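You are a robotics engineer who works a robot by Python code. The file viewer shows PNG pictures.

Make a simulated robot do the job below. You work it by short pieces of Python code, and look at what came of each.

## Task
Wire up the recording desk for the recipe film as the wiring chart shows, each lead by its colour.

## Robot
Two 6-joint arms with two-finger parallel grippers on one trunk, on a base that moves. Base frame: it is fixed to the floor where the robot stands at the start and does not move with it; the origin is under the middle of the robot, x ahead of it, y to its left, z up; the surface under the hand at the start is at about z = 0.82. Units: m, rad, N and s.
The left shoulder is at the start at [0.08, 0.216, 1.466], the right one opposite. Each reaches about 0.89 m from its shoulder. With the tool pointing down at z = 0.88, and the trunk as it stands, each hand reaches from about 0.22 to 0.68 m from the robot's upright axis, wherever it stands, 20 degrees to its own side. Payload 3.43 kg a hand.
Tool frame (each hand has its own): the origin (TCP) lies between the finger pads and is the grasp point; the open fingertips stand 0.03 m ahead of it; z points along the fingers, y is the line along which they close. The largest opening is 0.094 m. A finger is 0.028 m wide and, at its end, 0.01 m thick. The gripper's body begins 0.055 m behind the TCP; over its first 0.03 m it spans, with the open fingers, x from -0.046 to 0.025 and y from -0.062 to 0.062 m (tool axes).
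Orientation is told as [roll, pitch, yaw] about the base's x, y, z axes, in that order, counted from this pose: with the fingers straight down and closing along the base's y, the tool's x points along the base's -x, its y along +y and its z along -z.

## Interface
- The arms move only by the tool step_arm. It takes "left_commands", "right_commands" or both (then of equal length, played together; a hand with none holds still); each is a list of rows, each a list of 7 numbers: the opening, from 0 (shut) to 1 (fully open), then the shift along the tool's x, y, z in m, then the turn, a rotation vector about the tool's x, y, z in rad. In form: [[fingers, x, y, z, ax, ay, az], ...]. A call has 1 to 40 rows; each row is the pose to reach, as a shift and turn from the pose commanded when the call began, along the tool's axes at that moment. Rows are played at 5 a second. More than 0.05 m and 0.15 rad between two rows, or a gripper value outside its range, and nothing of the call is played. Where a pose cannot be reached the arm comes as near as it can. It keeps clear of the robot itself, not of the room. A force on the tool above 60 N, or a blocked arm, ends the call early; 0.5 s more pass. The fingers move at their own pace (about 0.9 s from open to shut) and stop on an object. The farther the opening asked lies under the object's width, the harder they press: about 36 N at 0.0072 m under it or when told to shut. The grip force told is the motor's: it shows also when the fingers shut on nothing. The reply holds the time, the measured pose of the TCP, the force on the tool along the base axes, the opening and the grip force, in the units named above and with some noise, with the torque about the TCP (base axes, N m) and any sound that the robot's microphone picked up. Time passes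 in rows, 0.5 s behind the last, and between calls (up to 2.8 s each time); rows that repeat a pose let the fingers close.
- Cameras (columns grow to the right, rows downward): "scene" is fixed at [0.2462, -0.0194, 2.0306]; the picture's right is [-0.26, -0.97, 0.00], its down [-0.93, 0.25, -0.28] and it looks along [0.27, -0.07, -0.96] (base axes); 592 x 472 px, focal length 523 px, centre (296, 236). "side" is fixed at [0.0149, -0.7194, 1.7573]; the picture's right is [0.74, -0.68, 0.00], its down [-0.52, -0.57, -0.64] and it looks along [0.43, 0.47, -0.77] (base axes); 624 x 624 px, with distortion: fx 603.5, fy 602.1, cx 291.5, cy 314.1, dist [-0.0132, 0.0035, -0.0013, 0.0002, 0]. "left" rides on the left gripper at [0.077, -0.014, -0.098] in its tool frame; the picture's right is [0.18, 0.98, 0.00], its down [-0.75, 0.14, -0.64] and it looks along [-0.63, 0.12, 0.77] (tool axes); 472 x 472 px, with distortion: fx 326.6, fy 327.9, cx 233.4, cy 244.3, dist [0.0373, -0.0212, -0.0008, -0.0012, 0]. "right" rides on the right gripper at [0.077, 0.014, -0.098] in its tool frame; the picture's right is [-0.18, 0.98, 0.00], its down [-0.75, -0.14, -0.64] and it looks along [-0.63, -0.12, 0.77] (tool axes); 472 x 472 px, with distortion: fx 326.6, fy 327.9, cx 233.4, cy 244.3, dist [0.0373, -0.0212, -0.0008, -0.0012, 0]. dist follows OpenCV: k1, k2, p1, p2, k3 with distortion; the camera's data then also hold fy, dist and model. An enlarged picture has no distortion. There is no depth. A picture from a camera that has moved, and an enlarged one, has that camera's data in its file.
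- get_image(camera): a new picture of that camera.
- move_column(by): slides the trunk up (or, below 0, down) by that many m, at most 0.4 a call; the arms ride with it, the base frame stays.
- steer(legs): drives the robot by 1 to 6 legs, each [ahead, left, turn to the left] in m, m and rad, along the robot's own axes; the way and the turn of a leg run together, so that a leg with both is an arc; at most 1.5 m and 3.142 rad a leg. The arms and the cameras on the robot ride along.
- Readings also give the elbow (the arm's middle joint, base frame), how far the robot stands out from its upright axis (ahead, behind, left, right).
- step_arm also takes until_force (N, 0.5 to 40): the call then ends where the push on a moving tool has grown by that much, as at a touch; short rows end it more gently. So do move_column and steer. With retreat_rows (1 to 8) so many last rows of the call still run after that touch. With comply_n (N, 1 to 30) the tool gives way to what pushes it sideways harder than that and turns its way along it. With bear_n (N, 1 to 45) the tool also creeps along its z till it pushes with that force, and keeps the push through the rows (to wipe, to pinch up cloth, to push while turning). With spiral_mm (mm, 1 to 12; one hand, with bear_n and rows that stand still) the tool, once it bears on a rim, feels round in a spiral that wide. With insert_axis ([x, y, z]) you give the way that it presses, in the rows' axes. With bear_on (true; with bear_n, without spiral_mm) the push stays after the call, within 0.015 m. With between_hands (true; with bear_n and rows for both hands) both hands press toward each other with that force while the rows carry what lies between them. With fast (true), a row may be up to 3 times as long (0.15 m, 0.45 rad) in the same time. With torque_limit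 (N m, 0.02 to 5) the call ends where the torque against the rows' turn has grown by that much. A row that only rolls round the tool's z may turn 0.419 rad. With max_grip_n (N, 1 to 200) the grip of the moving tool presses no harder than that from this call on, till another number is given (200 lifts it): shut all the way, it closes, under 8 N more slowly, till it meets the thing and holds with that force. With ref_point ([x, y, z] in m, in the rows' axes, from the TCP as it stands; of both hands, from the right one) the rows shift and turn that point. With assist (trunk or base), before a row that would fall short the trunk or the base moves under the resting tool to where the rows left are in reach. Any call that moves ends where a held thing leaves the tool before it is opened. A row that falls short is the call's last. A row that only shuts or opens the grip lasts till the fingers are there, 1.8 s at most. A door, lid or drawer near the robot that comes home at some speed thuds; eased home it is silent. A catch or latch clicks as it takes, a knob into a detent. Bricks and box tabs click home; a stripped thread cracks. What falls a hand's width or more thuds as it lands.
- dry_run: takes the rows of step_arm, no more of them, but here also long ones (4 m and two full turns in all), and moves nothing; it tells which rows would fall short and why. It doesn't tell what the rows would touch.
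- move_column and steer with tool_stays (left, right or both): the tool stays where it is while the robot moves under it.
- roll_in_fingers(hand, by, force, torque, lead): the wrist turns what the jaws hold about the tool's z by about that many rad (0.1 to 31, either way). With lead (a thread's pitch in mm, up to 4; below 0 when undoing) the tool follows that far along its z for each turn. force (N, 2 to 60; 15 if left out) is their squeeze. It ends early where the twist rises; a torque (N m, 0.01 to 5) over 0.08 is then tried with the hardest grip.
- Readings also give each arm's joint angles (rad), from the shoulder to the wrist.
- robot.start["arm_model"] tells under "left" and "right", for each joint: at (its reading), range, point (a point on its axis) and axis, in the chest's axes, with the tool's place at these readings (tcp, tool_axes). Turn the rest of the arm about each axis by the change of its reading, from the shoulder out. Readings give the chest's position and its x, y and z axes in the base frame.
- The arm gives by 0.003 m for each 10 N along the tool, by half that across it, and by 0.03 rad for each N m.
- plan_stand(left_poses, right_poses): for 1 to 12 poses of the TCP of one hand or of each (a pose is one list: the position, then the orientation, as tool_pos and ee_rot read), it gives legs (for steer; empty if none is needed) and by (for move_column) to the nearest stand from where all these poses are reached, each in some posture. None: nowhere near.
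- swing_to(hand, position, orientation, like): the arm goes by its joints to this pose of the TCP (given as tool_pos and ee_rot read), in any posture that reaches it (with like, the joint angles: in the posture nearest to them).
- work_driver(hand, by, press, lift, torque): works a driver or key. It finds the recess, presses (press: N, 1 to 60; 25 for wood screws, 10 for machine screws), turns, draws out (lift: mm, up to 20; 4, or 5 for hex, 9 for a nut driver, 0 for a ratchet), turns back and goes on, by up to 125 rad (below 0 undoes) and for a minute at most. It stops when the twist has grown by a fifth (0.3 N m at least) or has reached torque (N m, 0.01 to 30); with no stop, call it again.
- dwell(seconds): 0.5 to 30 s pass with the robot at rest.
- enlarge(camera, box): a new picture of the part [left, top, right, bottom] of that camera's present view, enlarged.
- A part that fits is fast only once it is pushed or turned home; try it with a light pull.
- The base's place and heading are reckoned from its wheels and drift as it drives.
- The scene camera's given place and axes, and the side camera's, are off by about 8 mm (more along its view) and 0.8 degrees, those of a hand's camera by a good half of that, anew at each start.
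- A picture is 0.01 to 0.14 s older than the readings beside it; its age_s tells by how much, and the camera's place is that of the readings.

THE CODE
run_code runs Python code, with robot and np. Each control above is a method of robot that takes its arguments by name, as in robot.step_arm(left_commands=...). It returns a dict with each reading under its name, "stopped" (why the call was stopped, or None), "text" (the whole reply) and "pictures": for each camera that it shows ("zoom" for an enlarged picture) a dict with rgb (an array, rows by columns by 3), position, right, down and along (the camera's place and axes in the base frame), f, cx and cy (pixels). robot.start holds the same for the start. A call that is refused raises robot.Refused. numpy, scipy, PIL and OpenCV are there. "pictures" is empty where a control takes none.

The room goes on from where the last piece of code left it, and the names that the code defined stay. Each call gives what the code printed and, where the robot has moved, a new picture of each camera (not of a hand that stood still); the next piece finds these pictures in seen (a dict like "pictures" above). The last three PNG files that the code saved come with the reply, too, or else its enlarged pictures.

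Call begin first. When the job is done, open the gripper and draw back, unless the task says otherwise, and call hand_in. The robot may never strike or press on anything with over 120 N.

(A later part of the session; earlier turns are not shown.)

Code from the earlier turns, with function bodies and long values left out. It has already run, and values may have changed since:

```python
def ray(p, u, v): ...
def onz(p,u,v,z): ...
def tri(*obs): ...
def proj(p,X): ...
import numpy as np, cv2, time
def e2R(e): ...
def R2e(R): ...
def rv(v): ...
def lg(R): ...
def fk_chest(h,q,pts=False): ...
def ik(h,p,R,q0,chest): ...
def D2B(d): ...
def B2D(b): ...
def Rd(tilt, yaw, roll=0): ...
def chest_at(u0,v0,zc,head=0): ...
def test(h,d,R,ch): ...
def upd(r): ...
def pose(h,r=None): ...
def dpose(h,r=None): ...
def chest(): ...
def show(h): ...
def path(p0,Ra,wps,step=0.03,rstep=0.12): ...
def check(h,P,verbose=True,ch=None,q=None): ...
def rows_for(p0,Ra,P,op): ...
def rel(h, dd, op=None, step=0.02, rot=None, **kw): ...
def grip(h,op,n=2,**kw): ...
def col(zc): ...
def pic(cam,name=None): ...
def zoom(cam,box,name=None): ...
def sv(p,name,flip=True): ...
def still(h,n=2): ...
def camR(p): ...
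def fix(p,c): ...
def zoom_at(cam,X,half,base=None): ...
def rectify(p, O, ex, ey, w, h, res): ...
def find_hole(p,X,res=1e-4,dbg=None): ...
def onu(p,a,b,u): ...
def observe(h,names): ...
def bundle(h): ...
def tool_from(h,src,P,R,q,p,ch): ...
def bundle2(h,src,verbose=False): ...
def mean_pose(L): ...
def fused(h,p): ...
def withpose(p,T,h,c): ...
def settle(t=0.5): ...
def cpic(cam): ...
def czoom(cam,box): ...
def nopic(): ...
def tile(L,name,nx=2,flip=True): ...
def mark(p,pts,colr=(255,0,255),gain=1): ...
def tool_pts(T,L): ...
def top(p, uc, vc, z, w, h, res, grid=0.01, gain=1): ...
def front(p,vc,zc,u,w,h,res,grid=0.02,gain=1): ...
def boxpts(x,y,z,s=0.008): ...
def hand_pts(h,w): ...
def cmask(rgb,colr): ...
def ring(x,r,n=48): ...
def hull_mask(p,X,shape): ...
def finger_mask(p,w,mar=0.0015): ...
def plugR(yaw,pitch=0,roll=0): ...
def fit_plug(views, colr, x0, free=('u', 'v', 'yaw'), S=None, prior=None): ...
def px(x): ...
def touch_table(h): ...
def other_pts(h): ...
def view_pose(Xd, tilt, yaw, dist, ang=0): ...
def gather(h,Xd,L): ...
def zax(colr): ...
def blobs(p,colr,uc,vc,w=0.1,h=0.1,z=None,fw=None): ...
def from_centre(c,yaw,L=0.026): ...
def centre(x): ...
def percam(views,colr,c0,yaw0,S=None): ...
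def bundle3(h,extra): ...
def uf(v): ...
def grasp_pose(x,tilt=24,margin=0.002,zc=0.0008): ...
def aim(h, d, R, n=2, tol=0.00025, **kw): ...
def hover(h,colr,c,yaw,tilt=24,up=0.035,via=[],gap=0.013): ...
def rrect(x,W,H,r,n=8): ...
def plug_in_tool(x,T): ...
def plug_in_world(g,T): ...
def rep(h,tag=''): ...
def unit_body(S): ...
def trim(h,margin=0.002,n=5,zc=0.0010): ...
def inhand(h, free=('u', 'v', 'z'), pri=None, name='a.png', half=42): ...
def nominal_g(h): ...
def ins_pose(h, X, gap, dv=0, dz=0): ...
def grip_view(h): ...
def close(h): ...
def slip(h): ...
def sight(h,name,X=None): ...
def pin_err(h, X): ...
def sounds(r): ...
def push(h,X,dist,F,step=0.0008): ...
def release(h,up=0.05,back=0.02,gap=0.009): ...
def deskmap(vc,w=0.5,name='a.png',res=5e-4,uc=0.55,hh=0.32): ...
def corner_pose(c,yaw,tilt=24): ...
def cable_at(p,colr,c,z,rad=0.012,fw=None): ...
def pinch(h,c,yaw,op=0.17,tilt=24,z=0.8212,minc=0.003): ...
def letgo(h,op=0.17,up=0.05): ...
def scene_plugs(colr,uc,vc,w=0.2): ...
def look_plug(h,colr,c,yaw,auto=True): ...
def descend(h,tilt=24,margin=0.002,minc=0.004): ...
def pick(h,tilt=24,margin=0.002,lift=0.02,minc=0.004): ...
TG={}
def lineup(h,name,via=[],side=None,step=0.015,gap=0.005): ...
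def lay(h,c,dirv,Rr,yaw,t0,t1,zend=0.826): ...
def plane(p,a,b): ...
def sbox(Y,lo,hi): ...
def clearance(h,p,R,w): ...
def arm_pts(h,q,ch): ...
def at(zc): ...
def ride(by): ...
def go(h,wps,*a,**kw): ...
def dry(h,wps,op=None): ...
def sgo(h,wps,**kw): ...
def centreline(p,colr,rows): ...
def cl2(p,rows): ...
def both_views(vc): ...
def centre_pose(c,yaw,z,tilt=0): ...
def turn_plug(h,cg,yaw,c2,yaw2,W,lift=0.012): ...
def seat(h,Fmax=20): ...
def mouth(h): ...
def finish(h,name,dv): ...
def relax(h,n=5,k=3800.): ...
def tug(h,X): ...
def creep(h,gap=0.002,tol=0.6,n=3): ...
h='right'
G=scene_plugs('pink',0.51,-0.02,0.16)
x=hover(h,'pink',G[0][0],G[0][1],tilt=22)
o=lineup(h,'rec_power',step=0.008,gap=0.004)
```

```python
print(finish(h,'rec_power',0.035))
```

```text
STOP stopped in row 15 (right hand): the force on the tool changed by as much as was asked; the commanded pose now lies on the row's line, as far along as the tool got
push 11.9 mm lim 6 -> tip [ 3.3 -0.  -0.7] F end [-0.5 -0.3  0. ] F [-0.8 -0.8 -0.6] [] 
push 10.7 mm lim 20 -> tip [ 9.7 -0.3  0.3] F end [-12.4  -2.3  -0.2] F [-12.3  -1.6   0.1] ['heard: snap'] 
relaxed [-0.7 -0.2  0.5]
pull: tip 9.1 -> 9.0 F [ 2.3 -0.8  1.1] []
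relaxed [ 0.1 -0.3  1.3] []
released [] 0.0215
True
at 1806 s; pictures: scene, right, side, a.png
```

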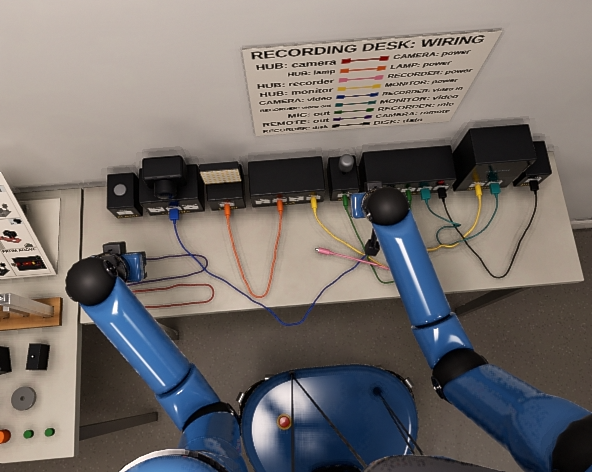

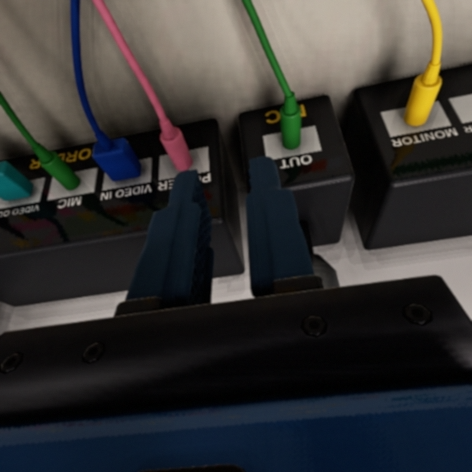

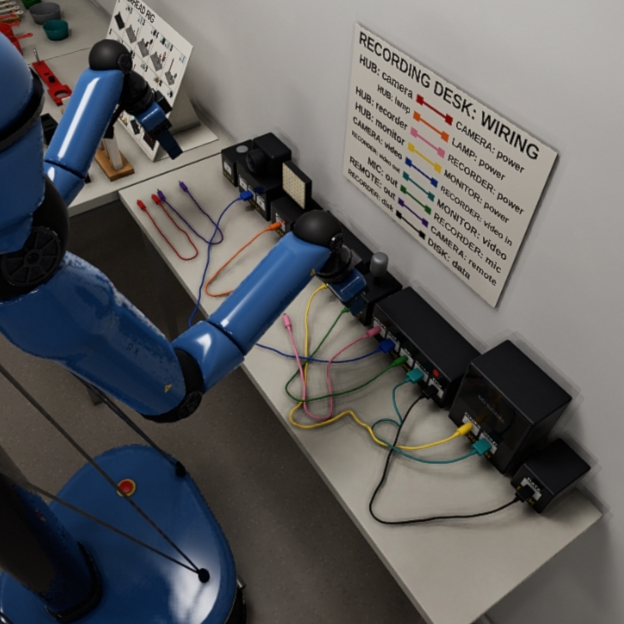

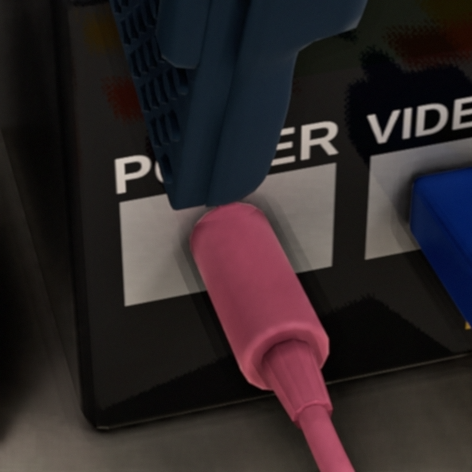

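```python
go(h,[(np.array([0.57,-0.2,0.97]),Rd(22,10))]); col(1.40)
im,p=deskmap(-0.1,0.5,'b.png',res=6e-4)
G=scene_plugs('pink',0.54,-0.065,0.1)
x=hover(h,'pink',G[0][0],G[0][1],tilt=22,via=[(np.array([0.545,-0.11,0.94]),Rd(22,60))],gap=0.011); show(h)
```

```text
pink [ 0.5399 -0.0664  0.8272] yaw 70.8 inl 1.00
pink centre [ 0.5409 -0.0695  0.8272] yaw 71.3 inl 0.93 n 111
right uvz [ 0.5363 -0.0794  0.8879] tilt,yaw,roll [21.8 70.7  0.1] F(desk) [0.3 0.2 1.3] w 0.0238 g 0.1 q [-0.35  0.14  0.    1.65  0.29 -1.54 -0.85] zc 1.4002 stop None
at 1812 s; pictures: scene, right, side, b.png, a.png
```

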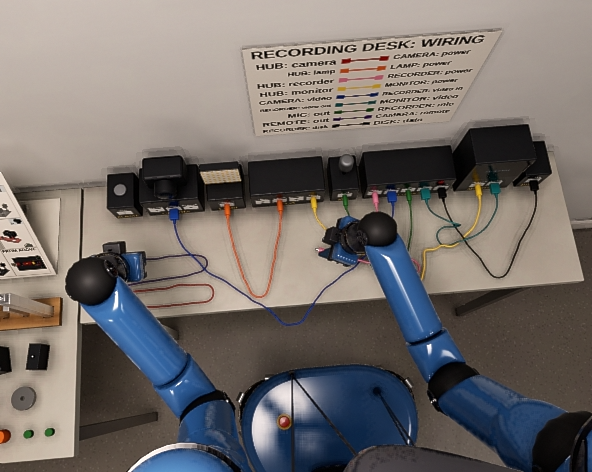

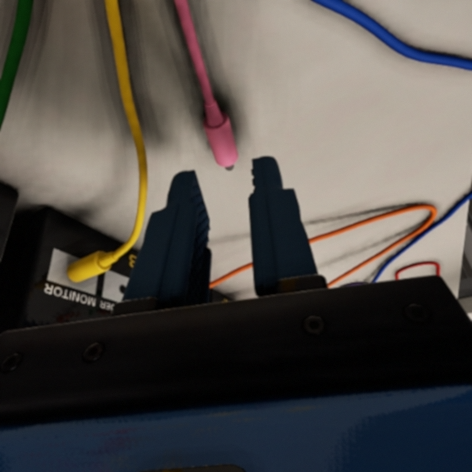

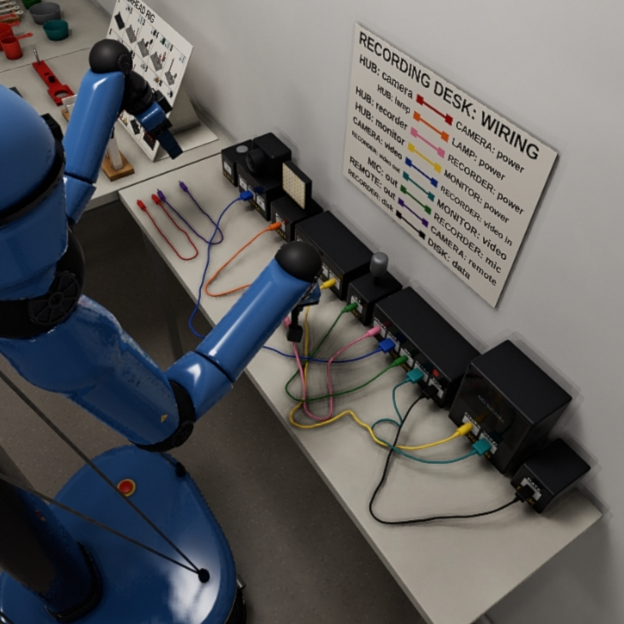

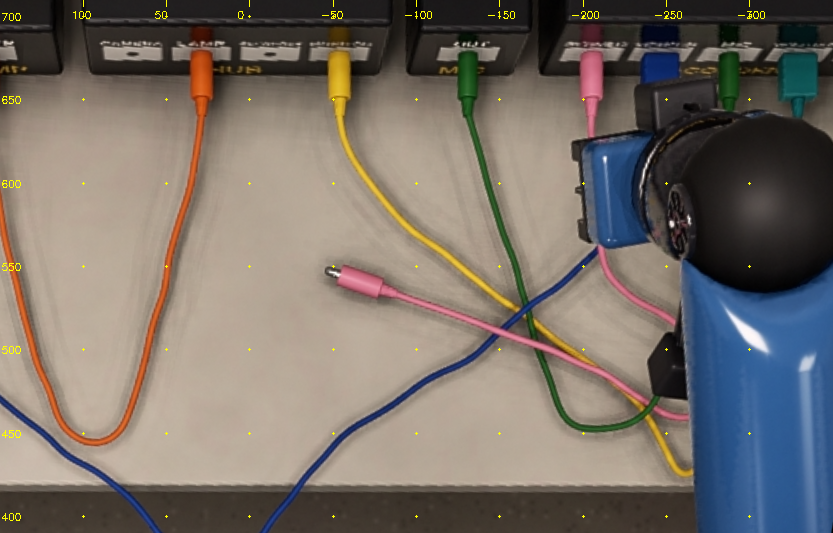

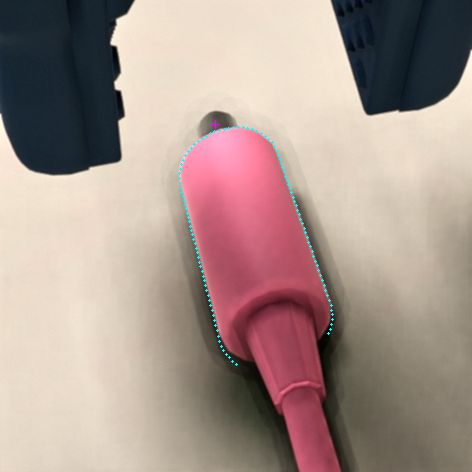

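```python
pick(h,tilt=22)
r=go(h,[(np.array([0.555,-0.035,0.905]),Rd(22,60)),(np.array([0.585,-0.02,0.925]),Rd(22,25))],step=0.006,rstep=0.06,until_force=2.5); settle(); slip(h); show(h)
im,p=deskmap(-0.1,0.5,'b.png',res=6e-4)
```

```text
clear (0.0652, 'cam', 'table')
trim along 0.9 lat -0.6 z -1.4 Fz 0.3 inl 0.78 dyaw -0.4
trim along 0.7 lat 0.1 z -0.7 Fz -0.2 inl 0.80 dyaw -0.3
width 0.0114 force 35.8 F [-0.13, 0.0, -0.17]
plug in tool [-0.0146  0.      0.0356]
slip: top rows 376 376 w 0.0114
slip: top rows 376 379 w 0.0114
right uvz [ 0.5843 -0.0202  0.9255] tilt,yaw,roll [22.5 25.   0.4] F(desk) [ 0.3 -0.2 -0.5] w 0.0114 g 35.7 q [-0.56  0.28  0.    1.58 -0.04 -1.46  0.12] zc 1.4002 stop None
at 1826 s; pictures: scene, right, side, a.png, b.png
```

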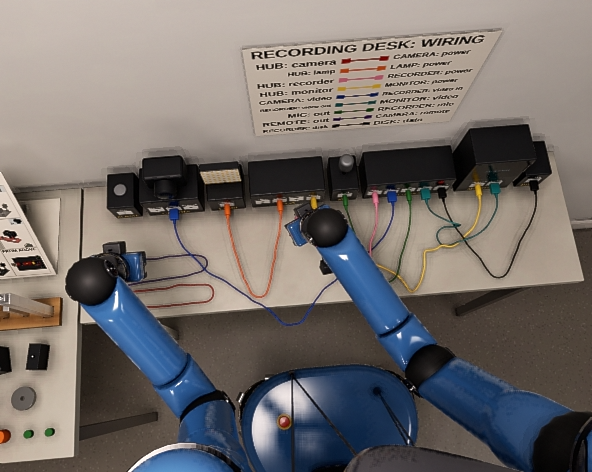

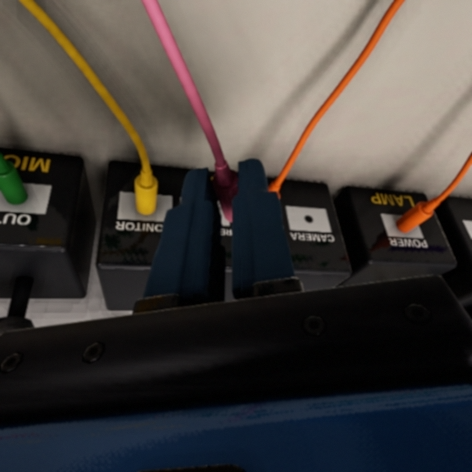

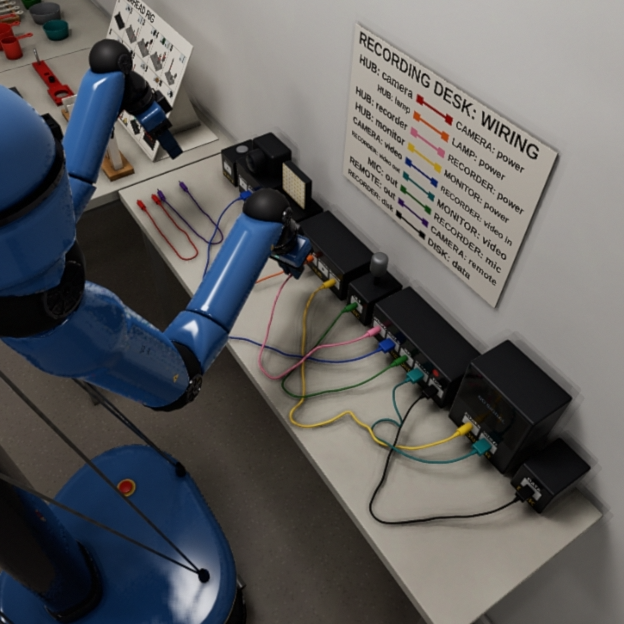

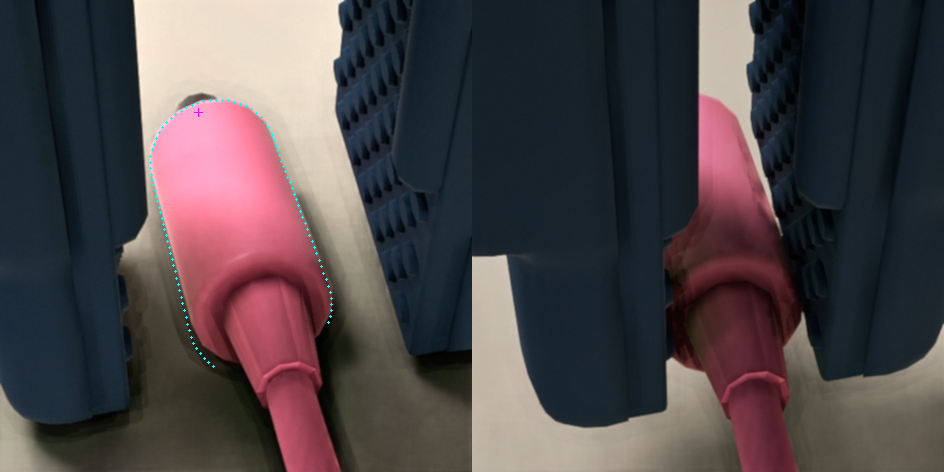

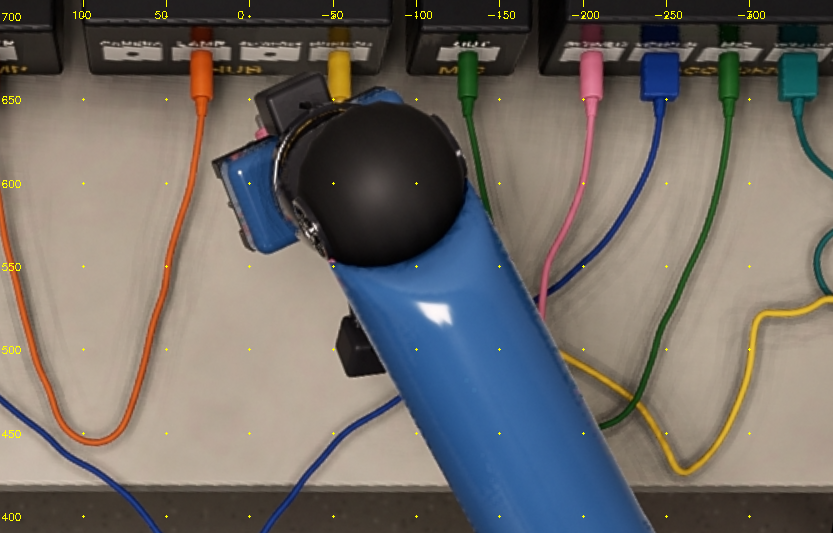

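```python
o=lineup(h,'hub_recorder',step=0.008,gap=0.004); tile([o[1],mouth(h)],'a.png'); show(h)
```

```text
hole [-0.     -0.196  -0.3996] [0.007  0.0068]
hole [ 0.     -0.2929 -0.0743] [0.007  0.0068]
tip [-4.5 -1.  -0.2] F [ 0.1 -0.  -0.2]
slip: top rows 376 376 w 0.0114
right uvz [ 0.6251 -0.0122  0.888 ] tilt,yaw,roll [21.9  0.3 -0.2] F(desk) [-0.3 -0.5 -0.8] w 0.0114 g 35.9 q [-0.59  0.42  0.    1.24 -0.22 -1.35  0.6 ] zc 1.4002 stop None
at 1840 s; pictures: scene, right, side, a.png
```

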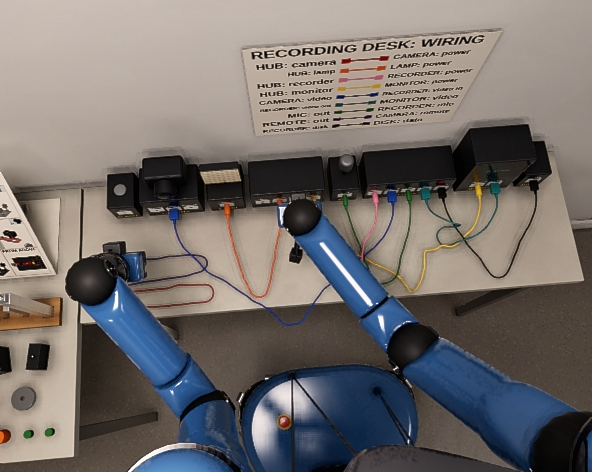

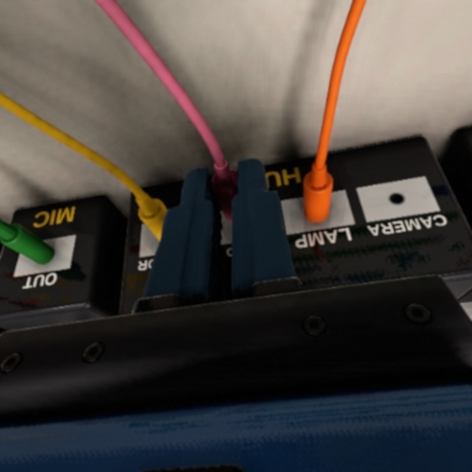

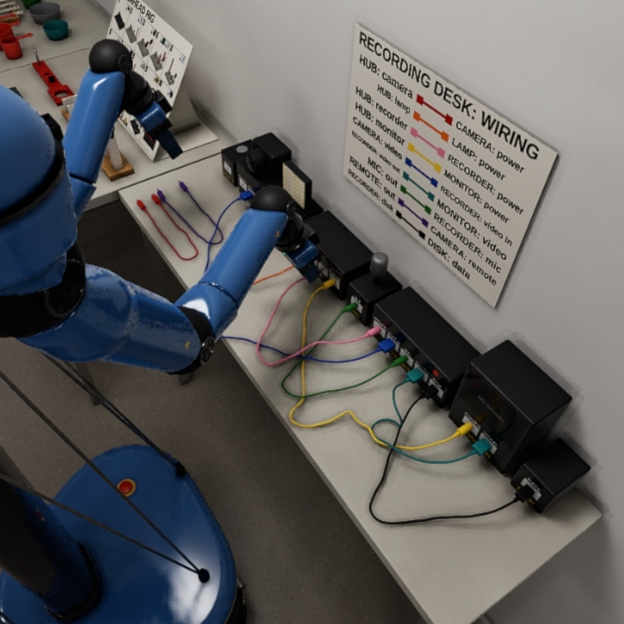

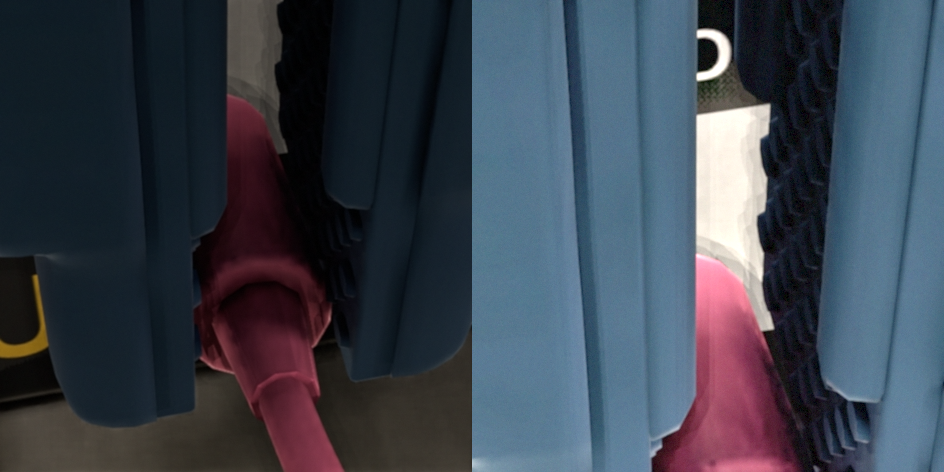

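```python
rel(h,[0.001,0.0007,0],step=0.001,until_force=3); print(pin_err(h,TG[h]))
print(finish(h,'hub_recorder',-0.035))
```

```text
[-4.0585 -0.6473 -0.5023]
STOP stopped in row 14 (right hand): the force on the tool changed by as much as was asked; the commanded pose now lies on the row's line, as far along as the tool got
push 12.1 mm lim 6 -> tip [2.8 0.2 0.1] F end [-0.1  1.9 -0.4] F [-1.6  1.9  0. ] [] 
push 11.2 mm lim 20 -> tip [7.8 0.5 0.4] F end [-11.8   1.5   1.2] F [-12.4   1.5   2. ] ['heard: snap'] 
relaxed [-0.8  0.4  0.5]
pull: tip 8.5 -> 8.1 F [ 4.9 -0.2 -0.9] []
relaxed [-0.7 -0.7 -1.5] []
released [] 0.0214
True
at 1866 s; pictures: scene, right, side, a.png
```

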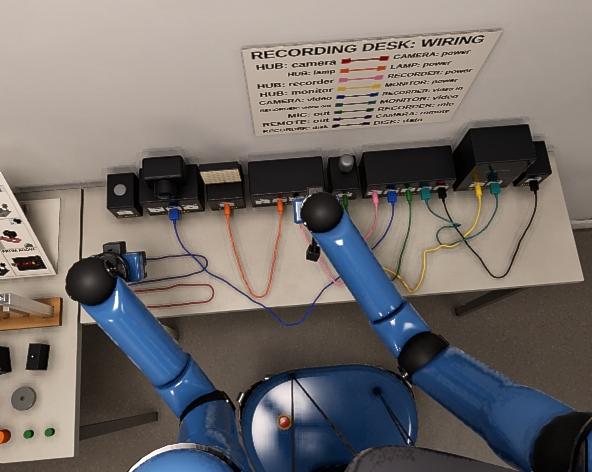

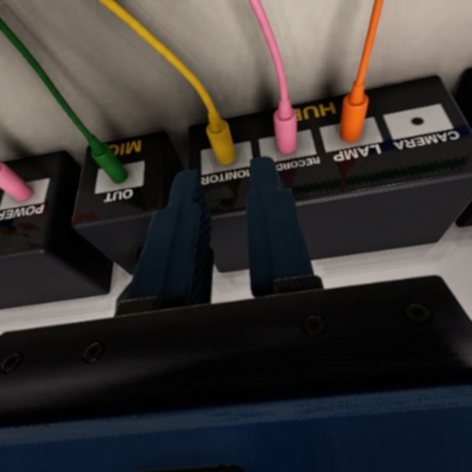

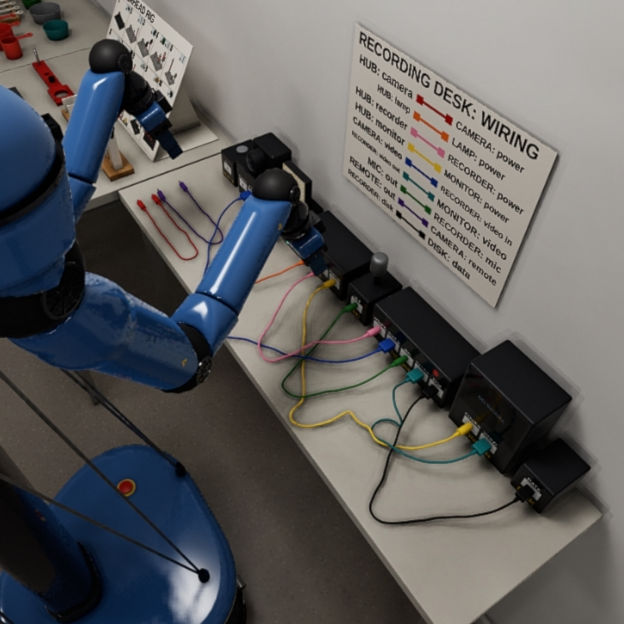

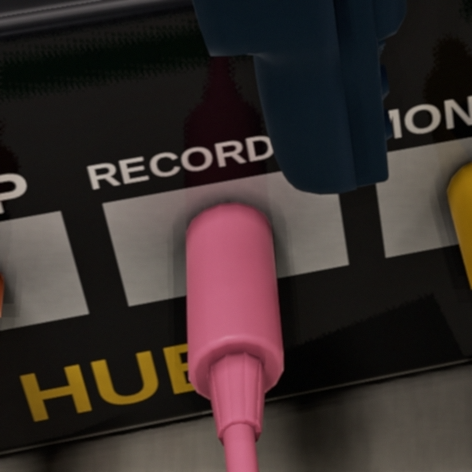

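```python
go('right',[(np.array([0.54,-0.10,0.99]),Rd(22,0)),(np.array([0.52,-0.33,1.0]),Rd(22,0))])
h='left'
go(h,[(np.array([0.58,0.45,1.04]),Rd(25,0))]); settle()
im,p=deskmap(0.26,0.52,'a.png',res=4.5e-4)
GP=scene_plugs('purple',0.53,0.43,0.14); GR=scene_plugs('red',0.465,0.42,0.14)
```

```text
purple [0.5589 0.4295 0.8258] yaw 88.9 inl 1.00
purple [0.4987 0.429  0.8258] yaw 84.3 inl 1.00
red [0.4813 0.4204 0.8272] yaw 90.9 inl 1.00
at 1871 s; pictures: scene, right, left, side, a.png
```

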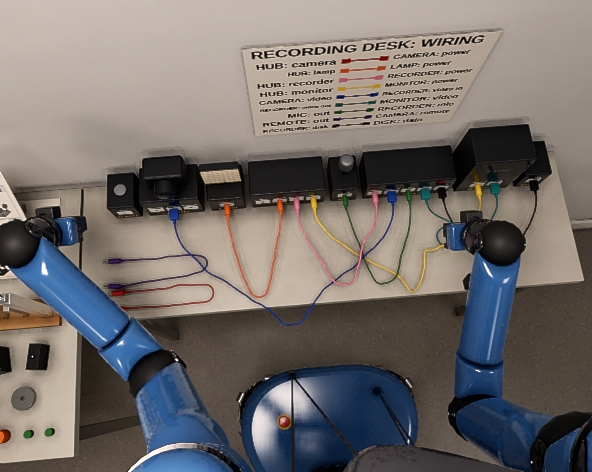

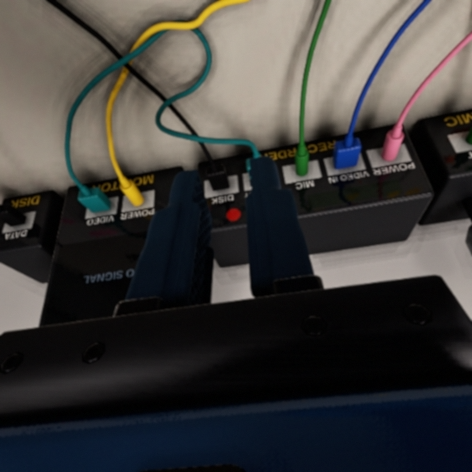

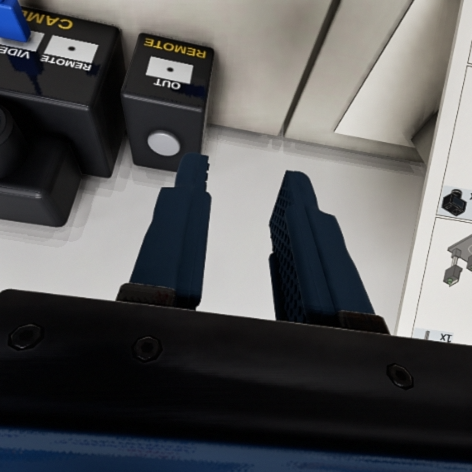

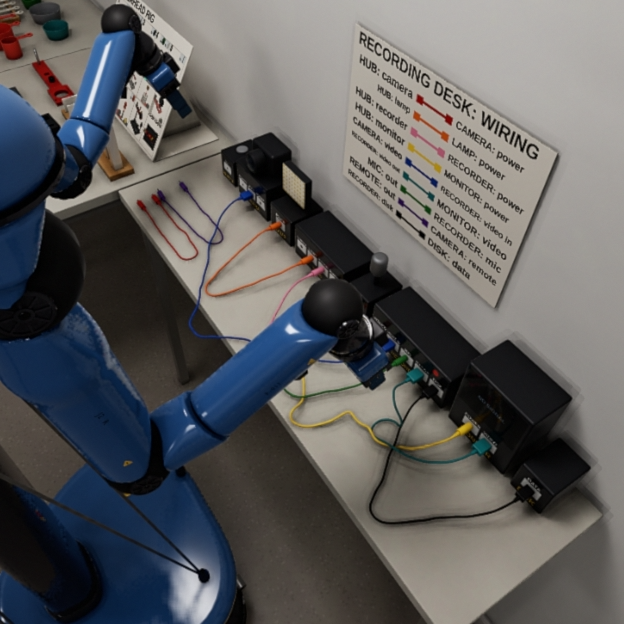

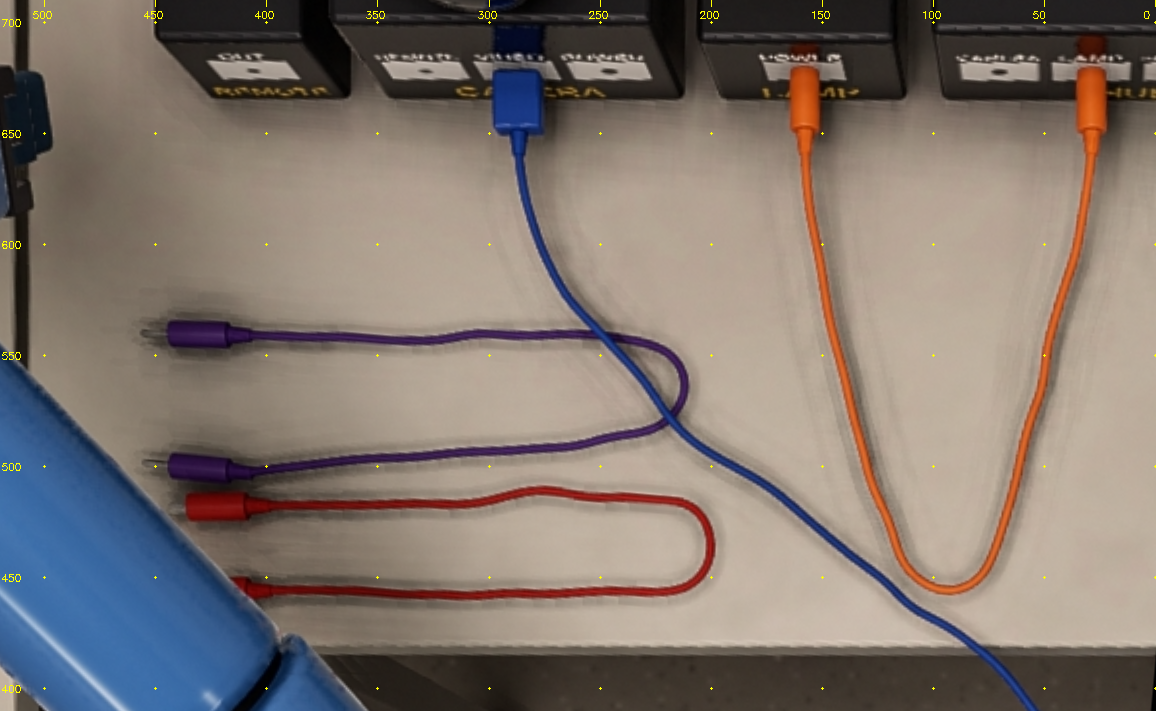

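```python
col(1.47)
x=hover(h,'red',np.array([0.443,0.4205,0.827]),90,tilt=22,via=[(np.array([0.50,0.42,1.0]),Rd(22,45))],gap=0.012); show(h)
```

```text
red centre [0.4423 0.416  0.8272] yaw 91.4 inl 0.95 n 113
left uvz [0.442  0.4065 0.8899] tilt,yaw,roll [22.  90.1 -0.2] F(desk) [-0.1 -0.  -0.5] w 0.0245 g 0.1 q [ 0.55  0.03  0.    1.57 -0.33 -1.4   1.04] zc 1.47 stop None
at 1877 s; pictures: scene, left, side, a.png
```

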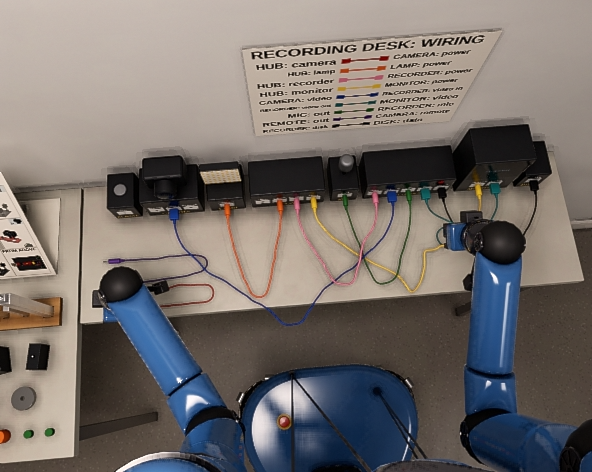

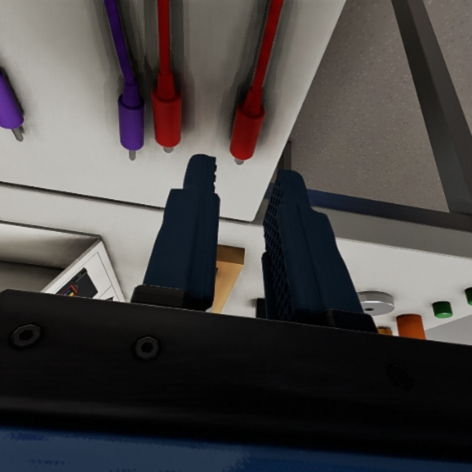

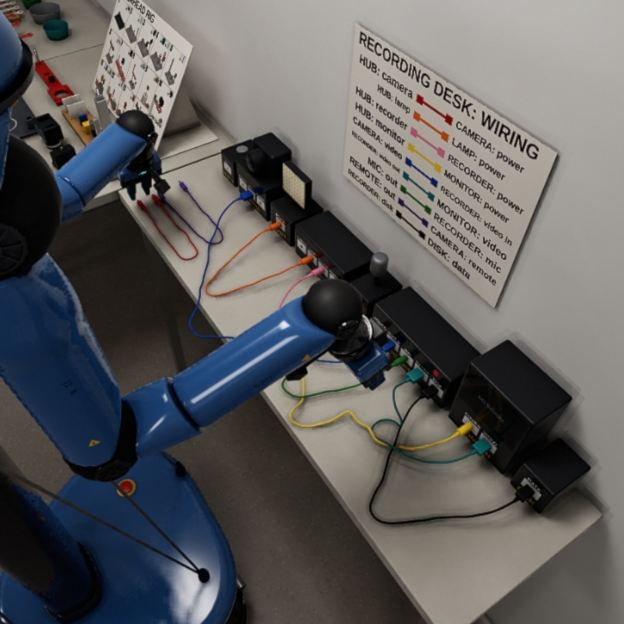

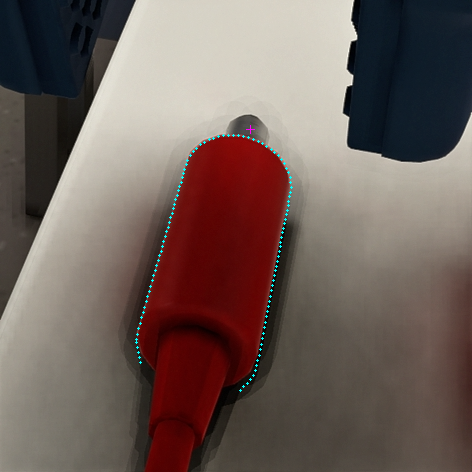

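```python
pick(h,tilt=22); show(h)
```

```text
clear (0.0652, 'cam', 'table')
trim along -0.8 lat -1.2 z -0.7 Fz -0.1 inl 0.89 dyaw -0.1
trim along -0.9 lat -0.2 z -0.3 Fz -0.2 inl 0.87 dyaw 0.1
trim along 0.7 lat -0.1 z -0.4 Fz -0.1 inl 0.87 dyaw 0.1
width 0.0112 force 36.3 F [-0.21, 0.38, 0.35]
plug in tool [-0.0147  0.      0.0355]
slip: top rows 387 387 w 0.0112
left uvz [0.4442 0.4028 0.874 ] tilt,yaw,roll [22.1 91.3  0.3] F(desk) [ 0.2 -0.1 -0.5] w 0.0112 g 36.2 q [ 0.53  0.04  0.    1.51 -0.34 -1.37  1.1 ] zc 1.47 stop None
at 1889 s; pictures: scene, left, side, a.png
```

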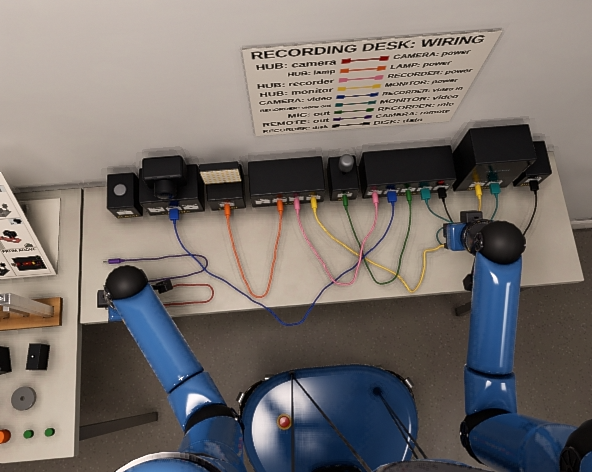

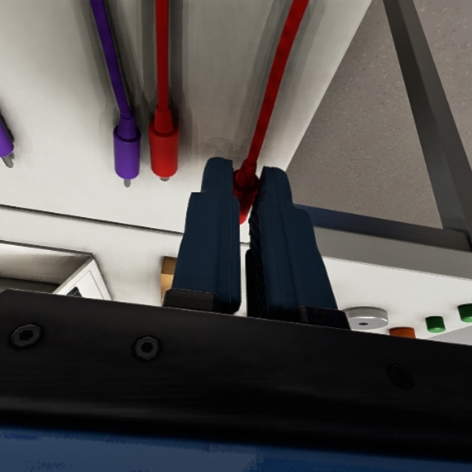

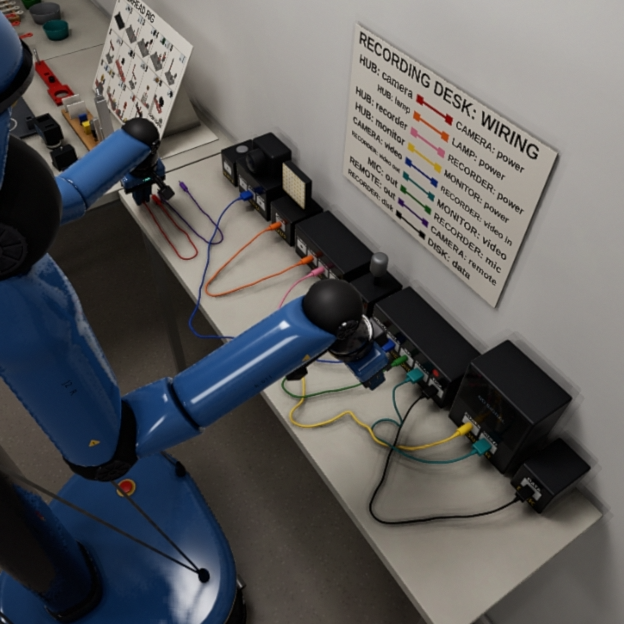

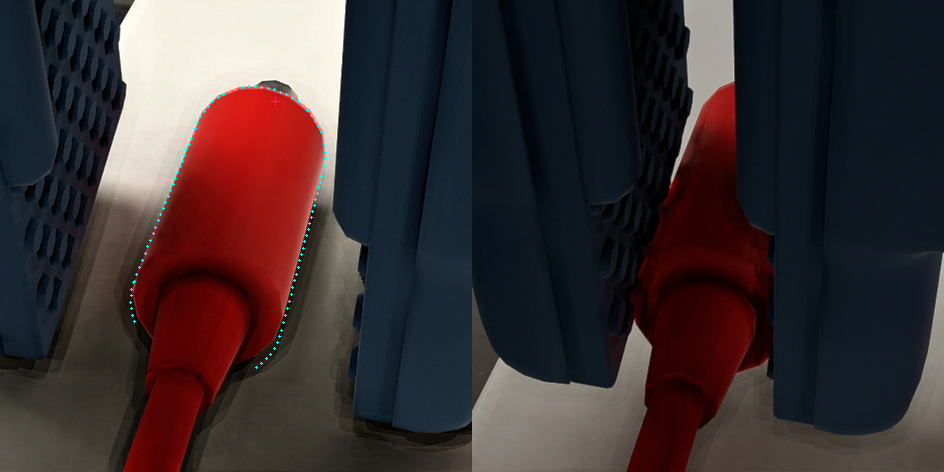

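```python
col(1.50)
go(h,[(np.array([0.444,0.385,0.935]),Rd(22,85)),(np.array([0.445,0.32,1.0]),Rd(24,60)),(np.array([0.455,0.22,1.04]),Rd(26,25))],step=0.012,rstep=0.08); settle(); slip(h); show(h)
im,p=deskmap(0.26,0.52,'a.png',res=5e-4)
```

```text
slip: top rows 387 386 w 0.0112
left uvz [0.4525 0.219  1.0404] tilt,yaw,roll [26.2 25.2 -0.2] F(desk) [ 0.1 -0.3 -0.2] w 0.0112 g 35.8 q [ 0.18 -0.28  0.    2.24 -0.11 -1.52  0.24] zc 1.4981 stop None
at 1897 s; pictures: scene, left, side, a.png
```

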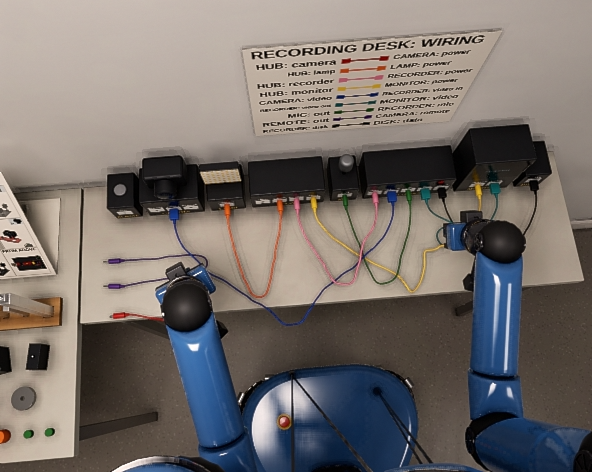

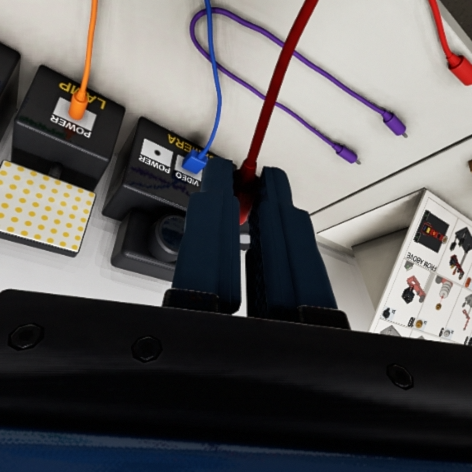

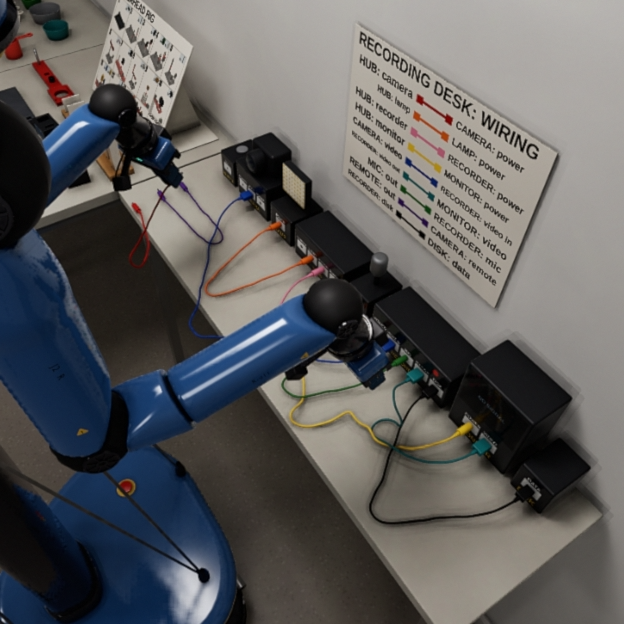

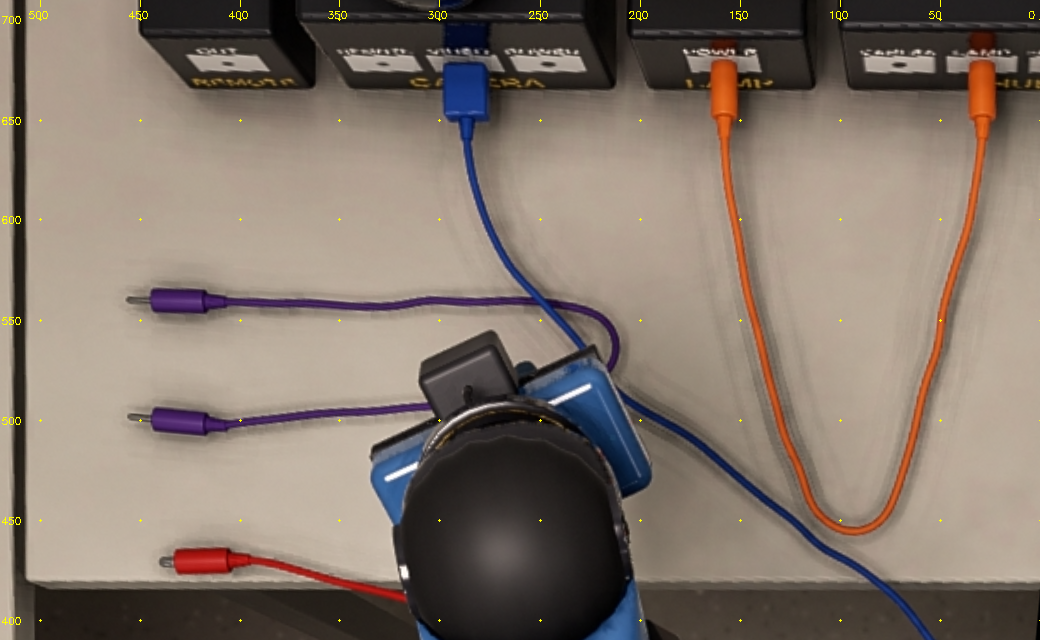

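```python
go(h,[(np.array([0.56,0.225,1.085]),Rd(26,40))],step=0.008,rstep=0.08); settle(); show(h)
im,p=deskmap(0.26,0.52,'a.png',res=5e-4)
```

```text
left uvz [0.5612 0.2258 1.0861] tilt,yaw,roll [26.1 39.8  0.1] F(desk) [-0.7 -1.  -0.5] w 0.0112 g 35.8 q [ 0.08  0.09  0.    2.01 -0.26 -1.72  0.52] zc 1.4981 stop None
at 1901 s; pictures: scene, left, side, a.png
```

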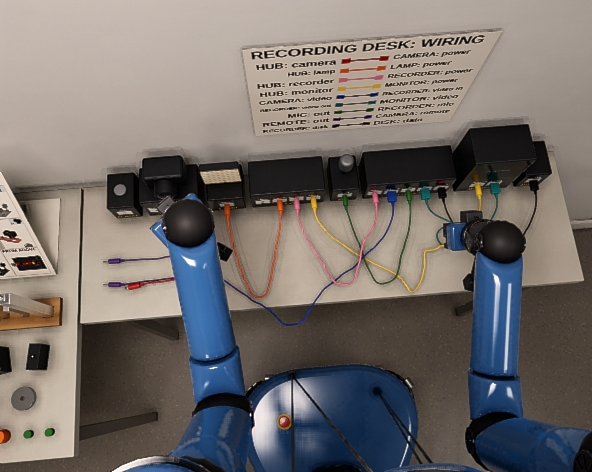

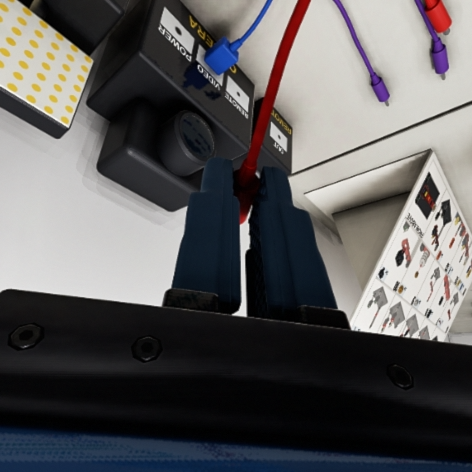

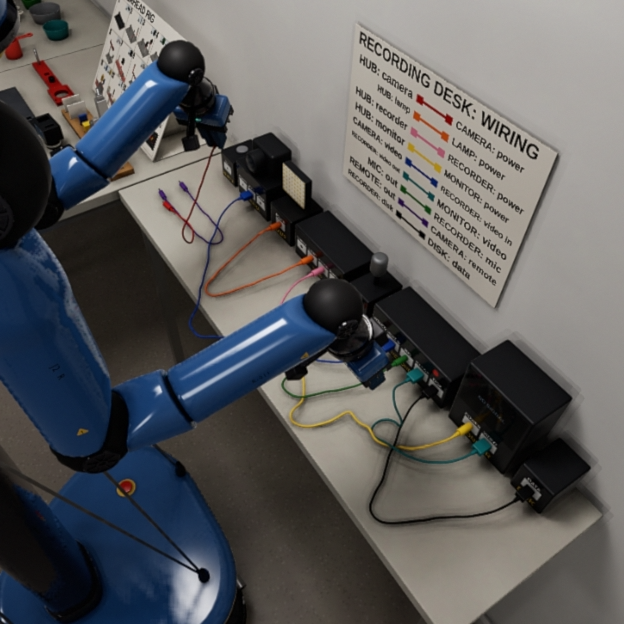

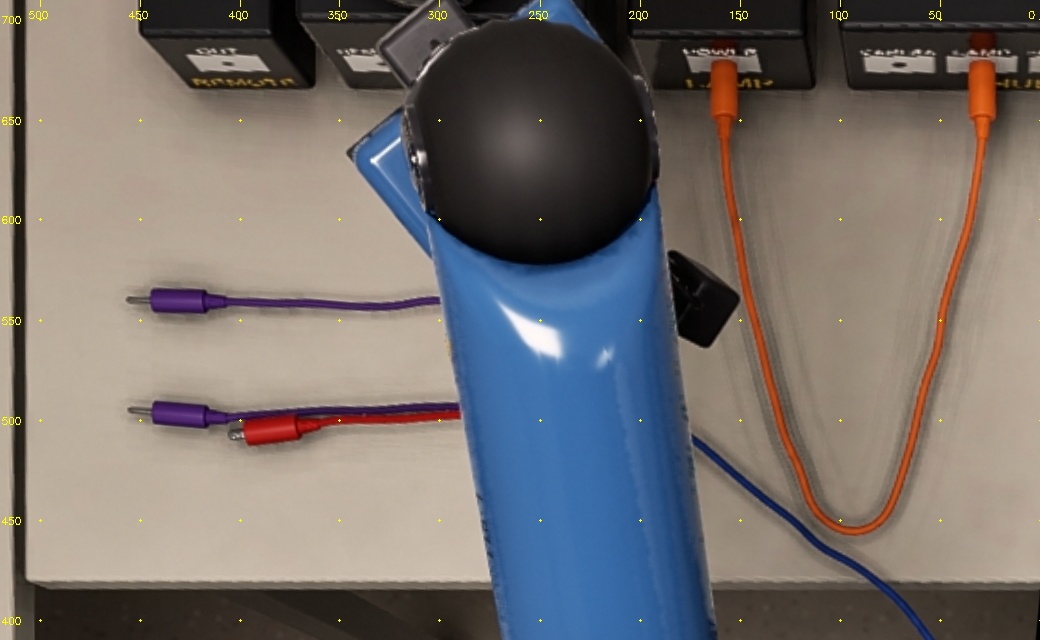

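```python
go(h,[(np.array([0.575,0.13,1.04]),Rd(24,20)),(np.array([0.59,0.09,0.98]),Rd(22,0))],step=0.008,rstep=0.08); settle(); show(h); slip(h)
im,p=deskmap(0.22,0.52,'a.png',res=5e-4)
```

```text
left uvz [0.5911 0.0895 0.9797] tilt,yaw,roll [22.2  0.1 -0.1] F(desk) [0.2 1.3 0.6] w 0.0112 g 35.6 q [-0.13  0.08  0.    1.7  -0.05 -1.4   0.13] zc 1.4981 stop None
slip: top rows 387 385 w 0.0112
at 1907 s; pictures: scene, left, side, a.png
```

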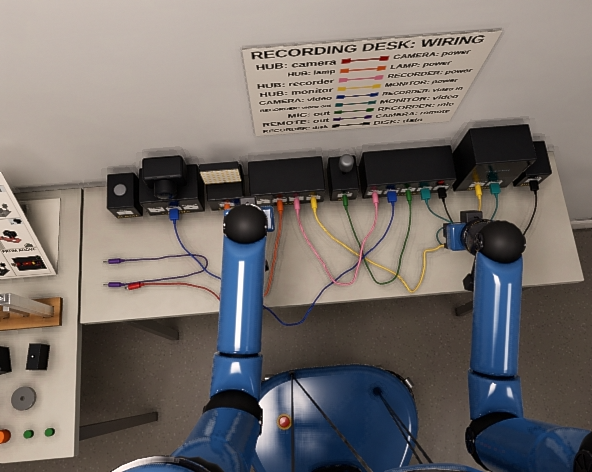

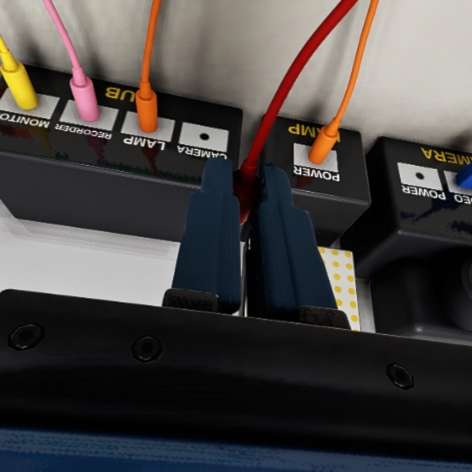

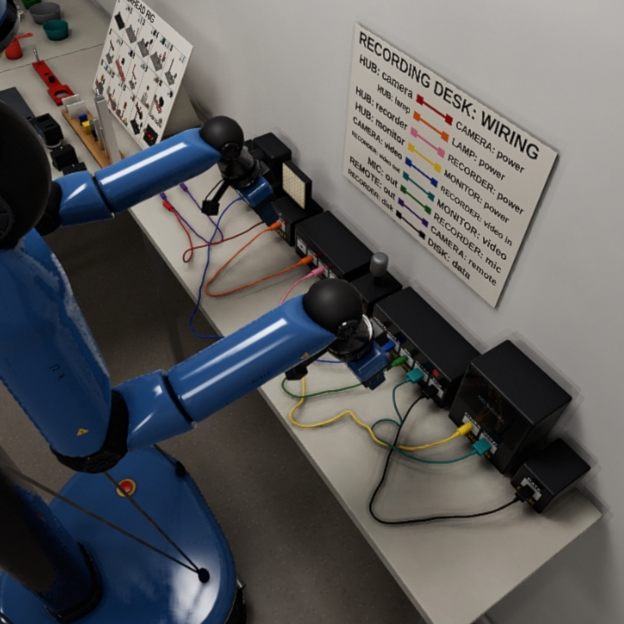

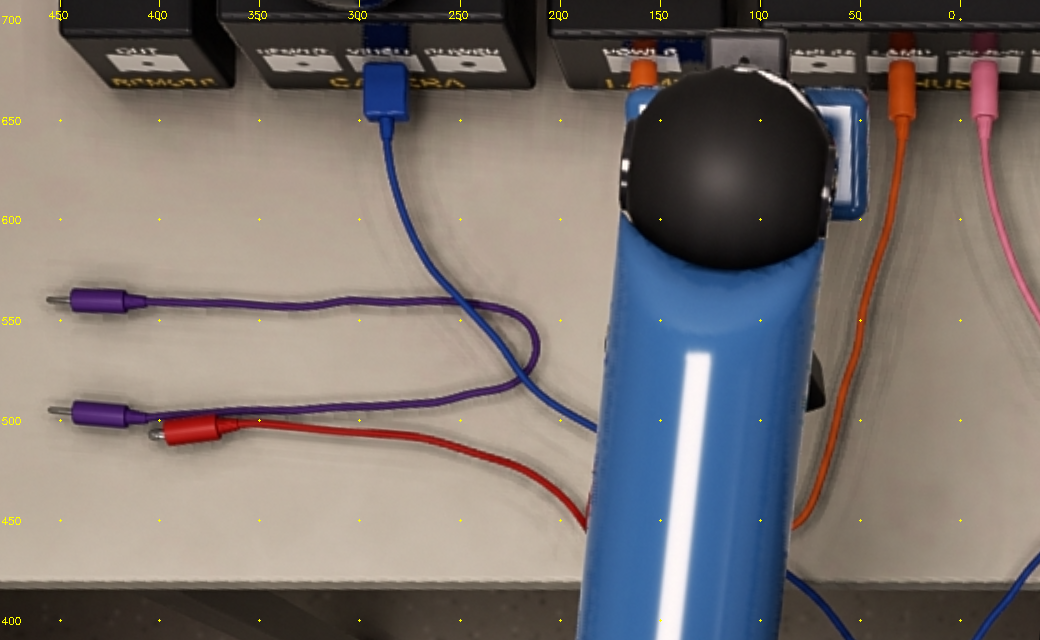

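```python
col(1.43)
o=lineup(h,'hub_camera',step=0.007,gap=0.004); tile([o[1],mouth(h)],'a.png'); show(h)
im,p=deskmap(0.22,0.52,'b.png',res=6e-4)
```

```text
hole [-0.     -0.7387 -0.1045] [0.0071 0.007 ]
hole [ 0.     -0.4954 -0.6017] [0.0071 0.0069]
tip [-4.2  0.3  0.1] F [-0.3 -0.1 -0.2]
slip: top rows 387 386 w 0.0112
left uvz [0.6238 0.0679 0.8882] tilt,yaw,roll [22.1  0.7 -0.3] F(desk) [ 0.1 -0.1 -0.5] w 0.0112 g 35.9 q [-0.17  0.18  0.    1.48 -0.07 -1.29  0.19] zc 1.432 stop None
at 1923 s; pictures: scene, left, side, a.png, b.png
```

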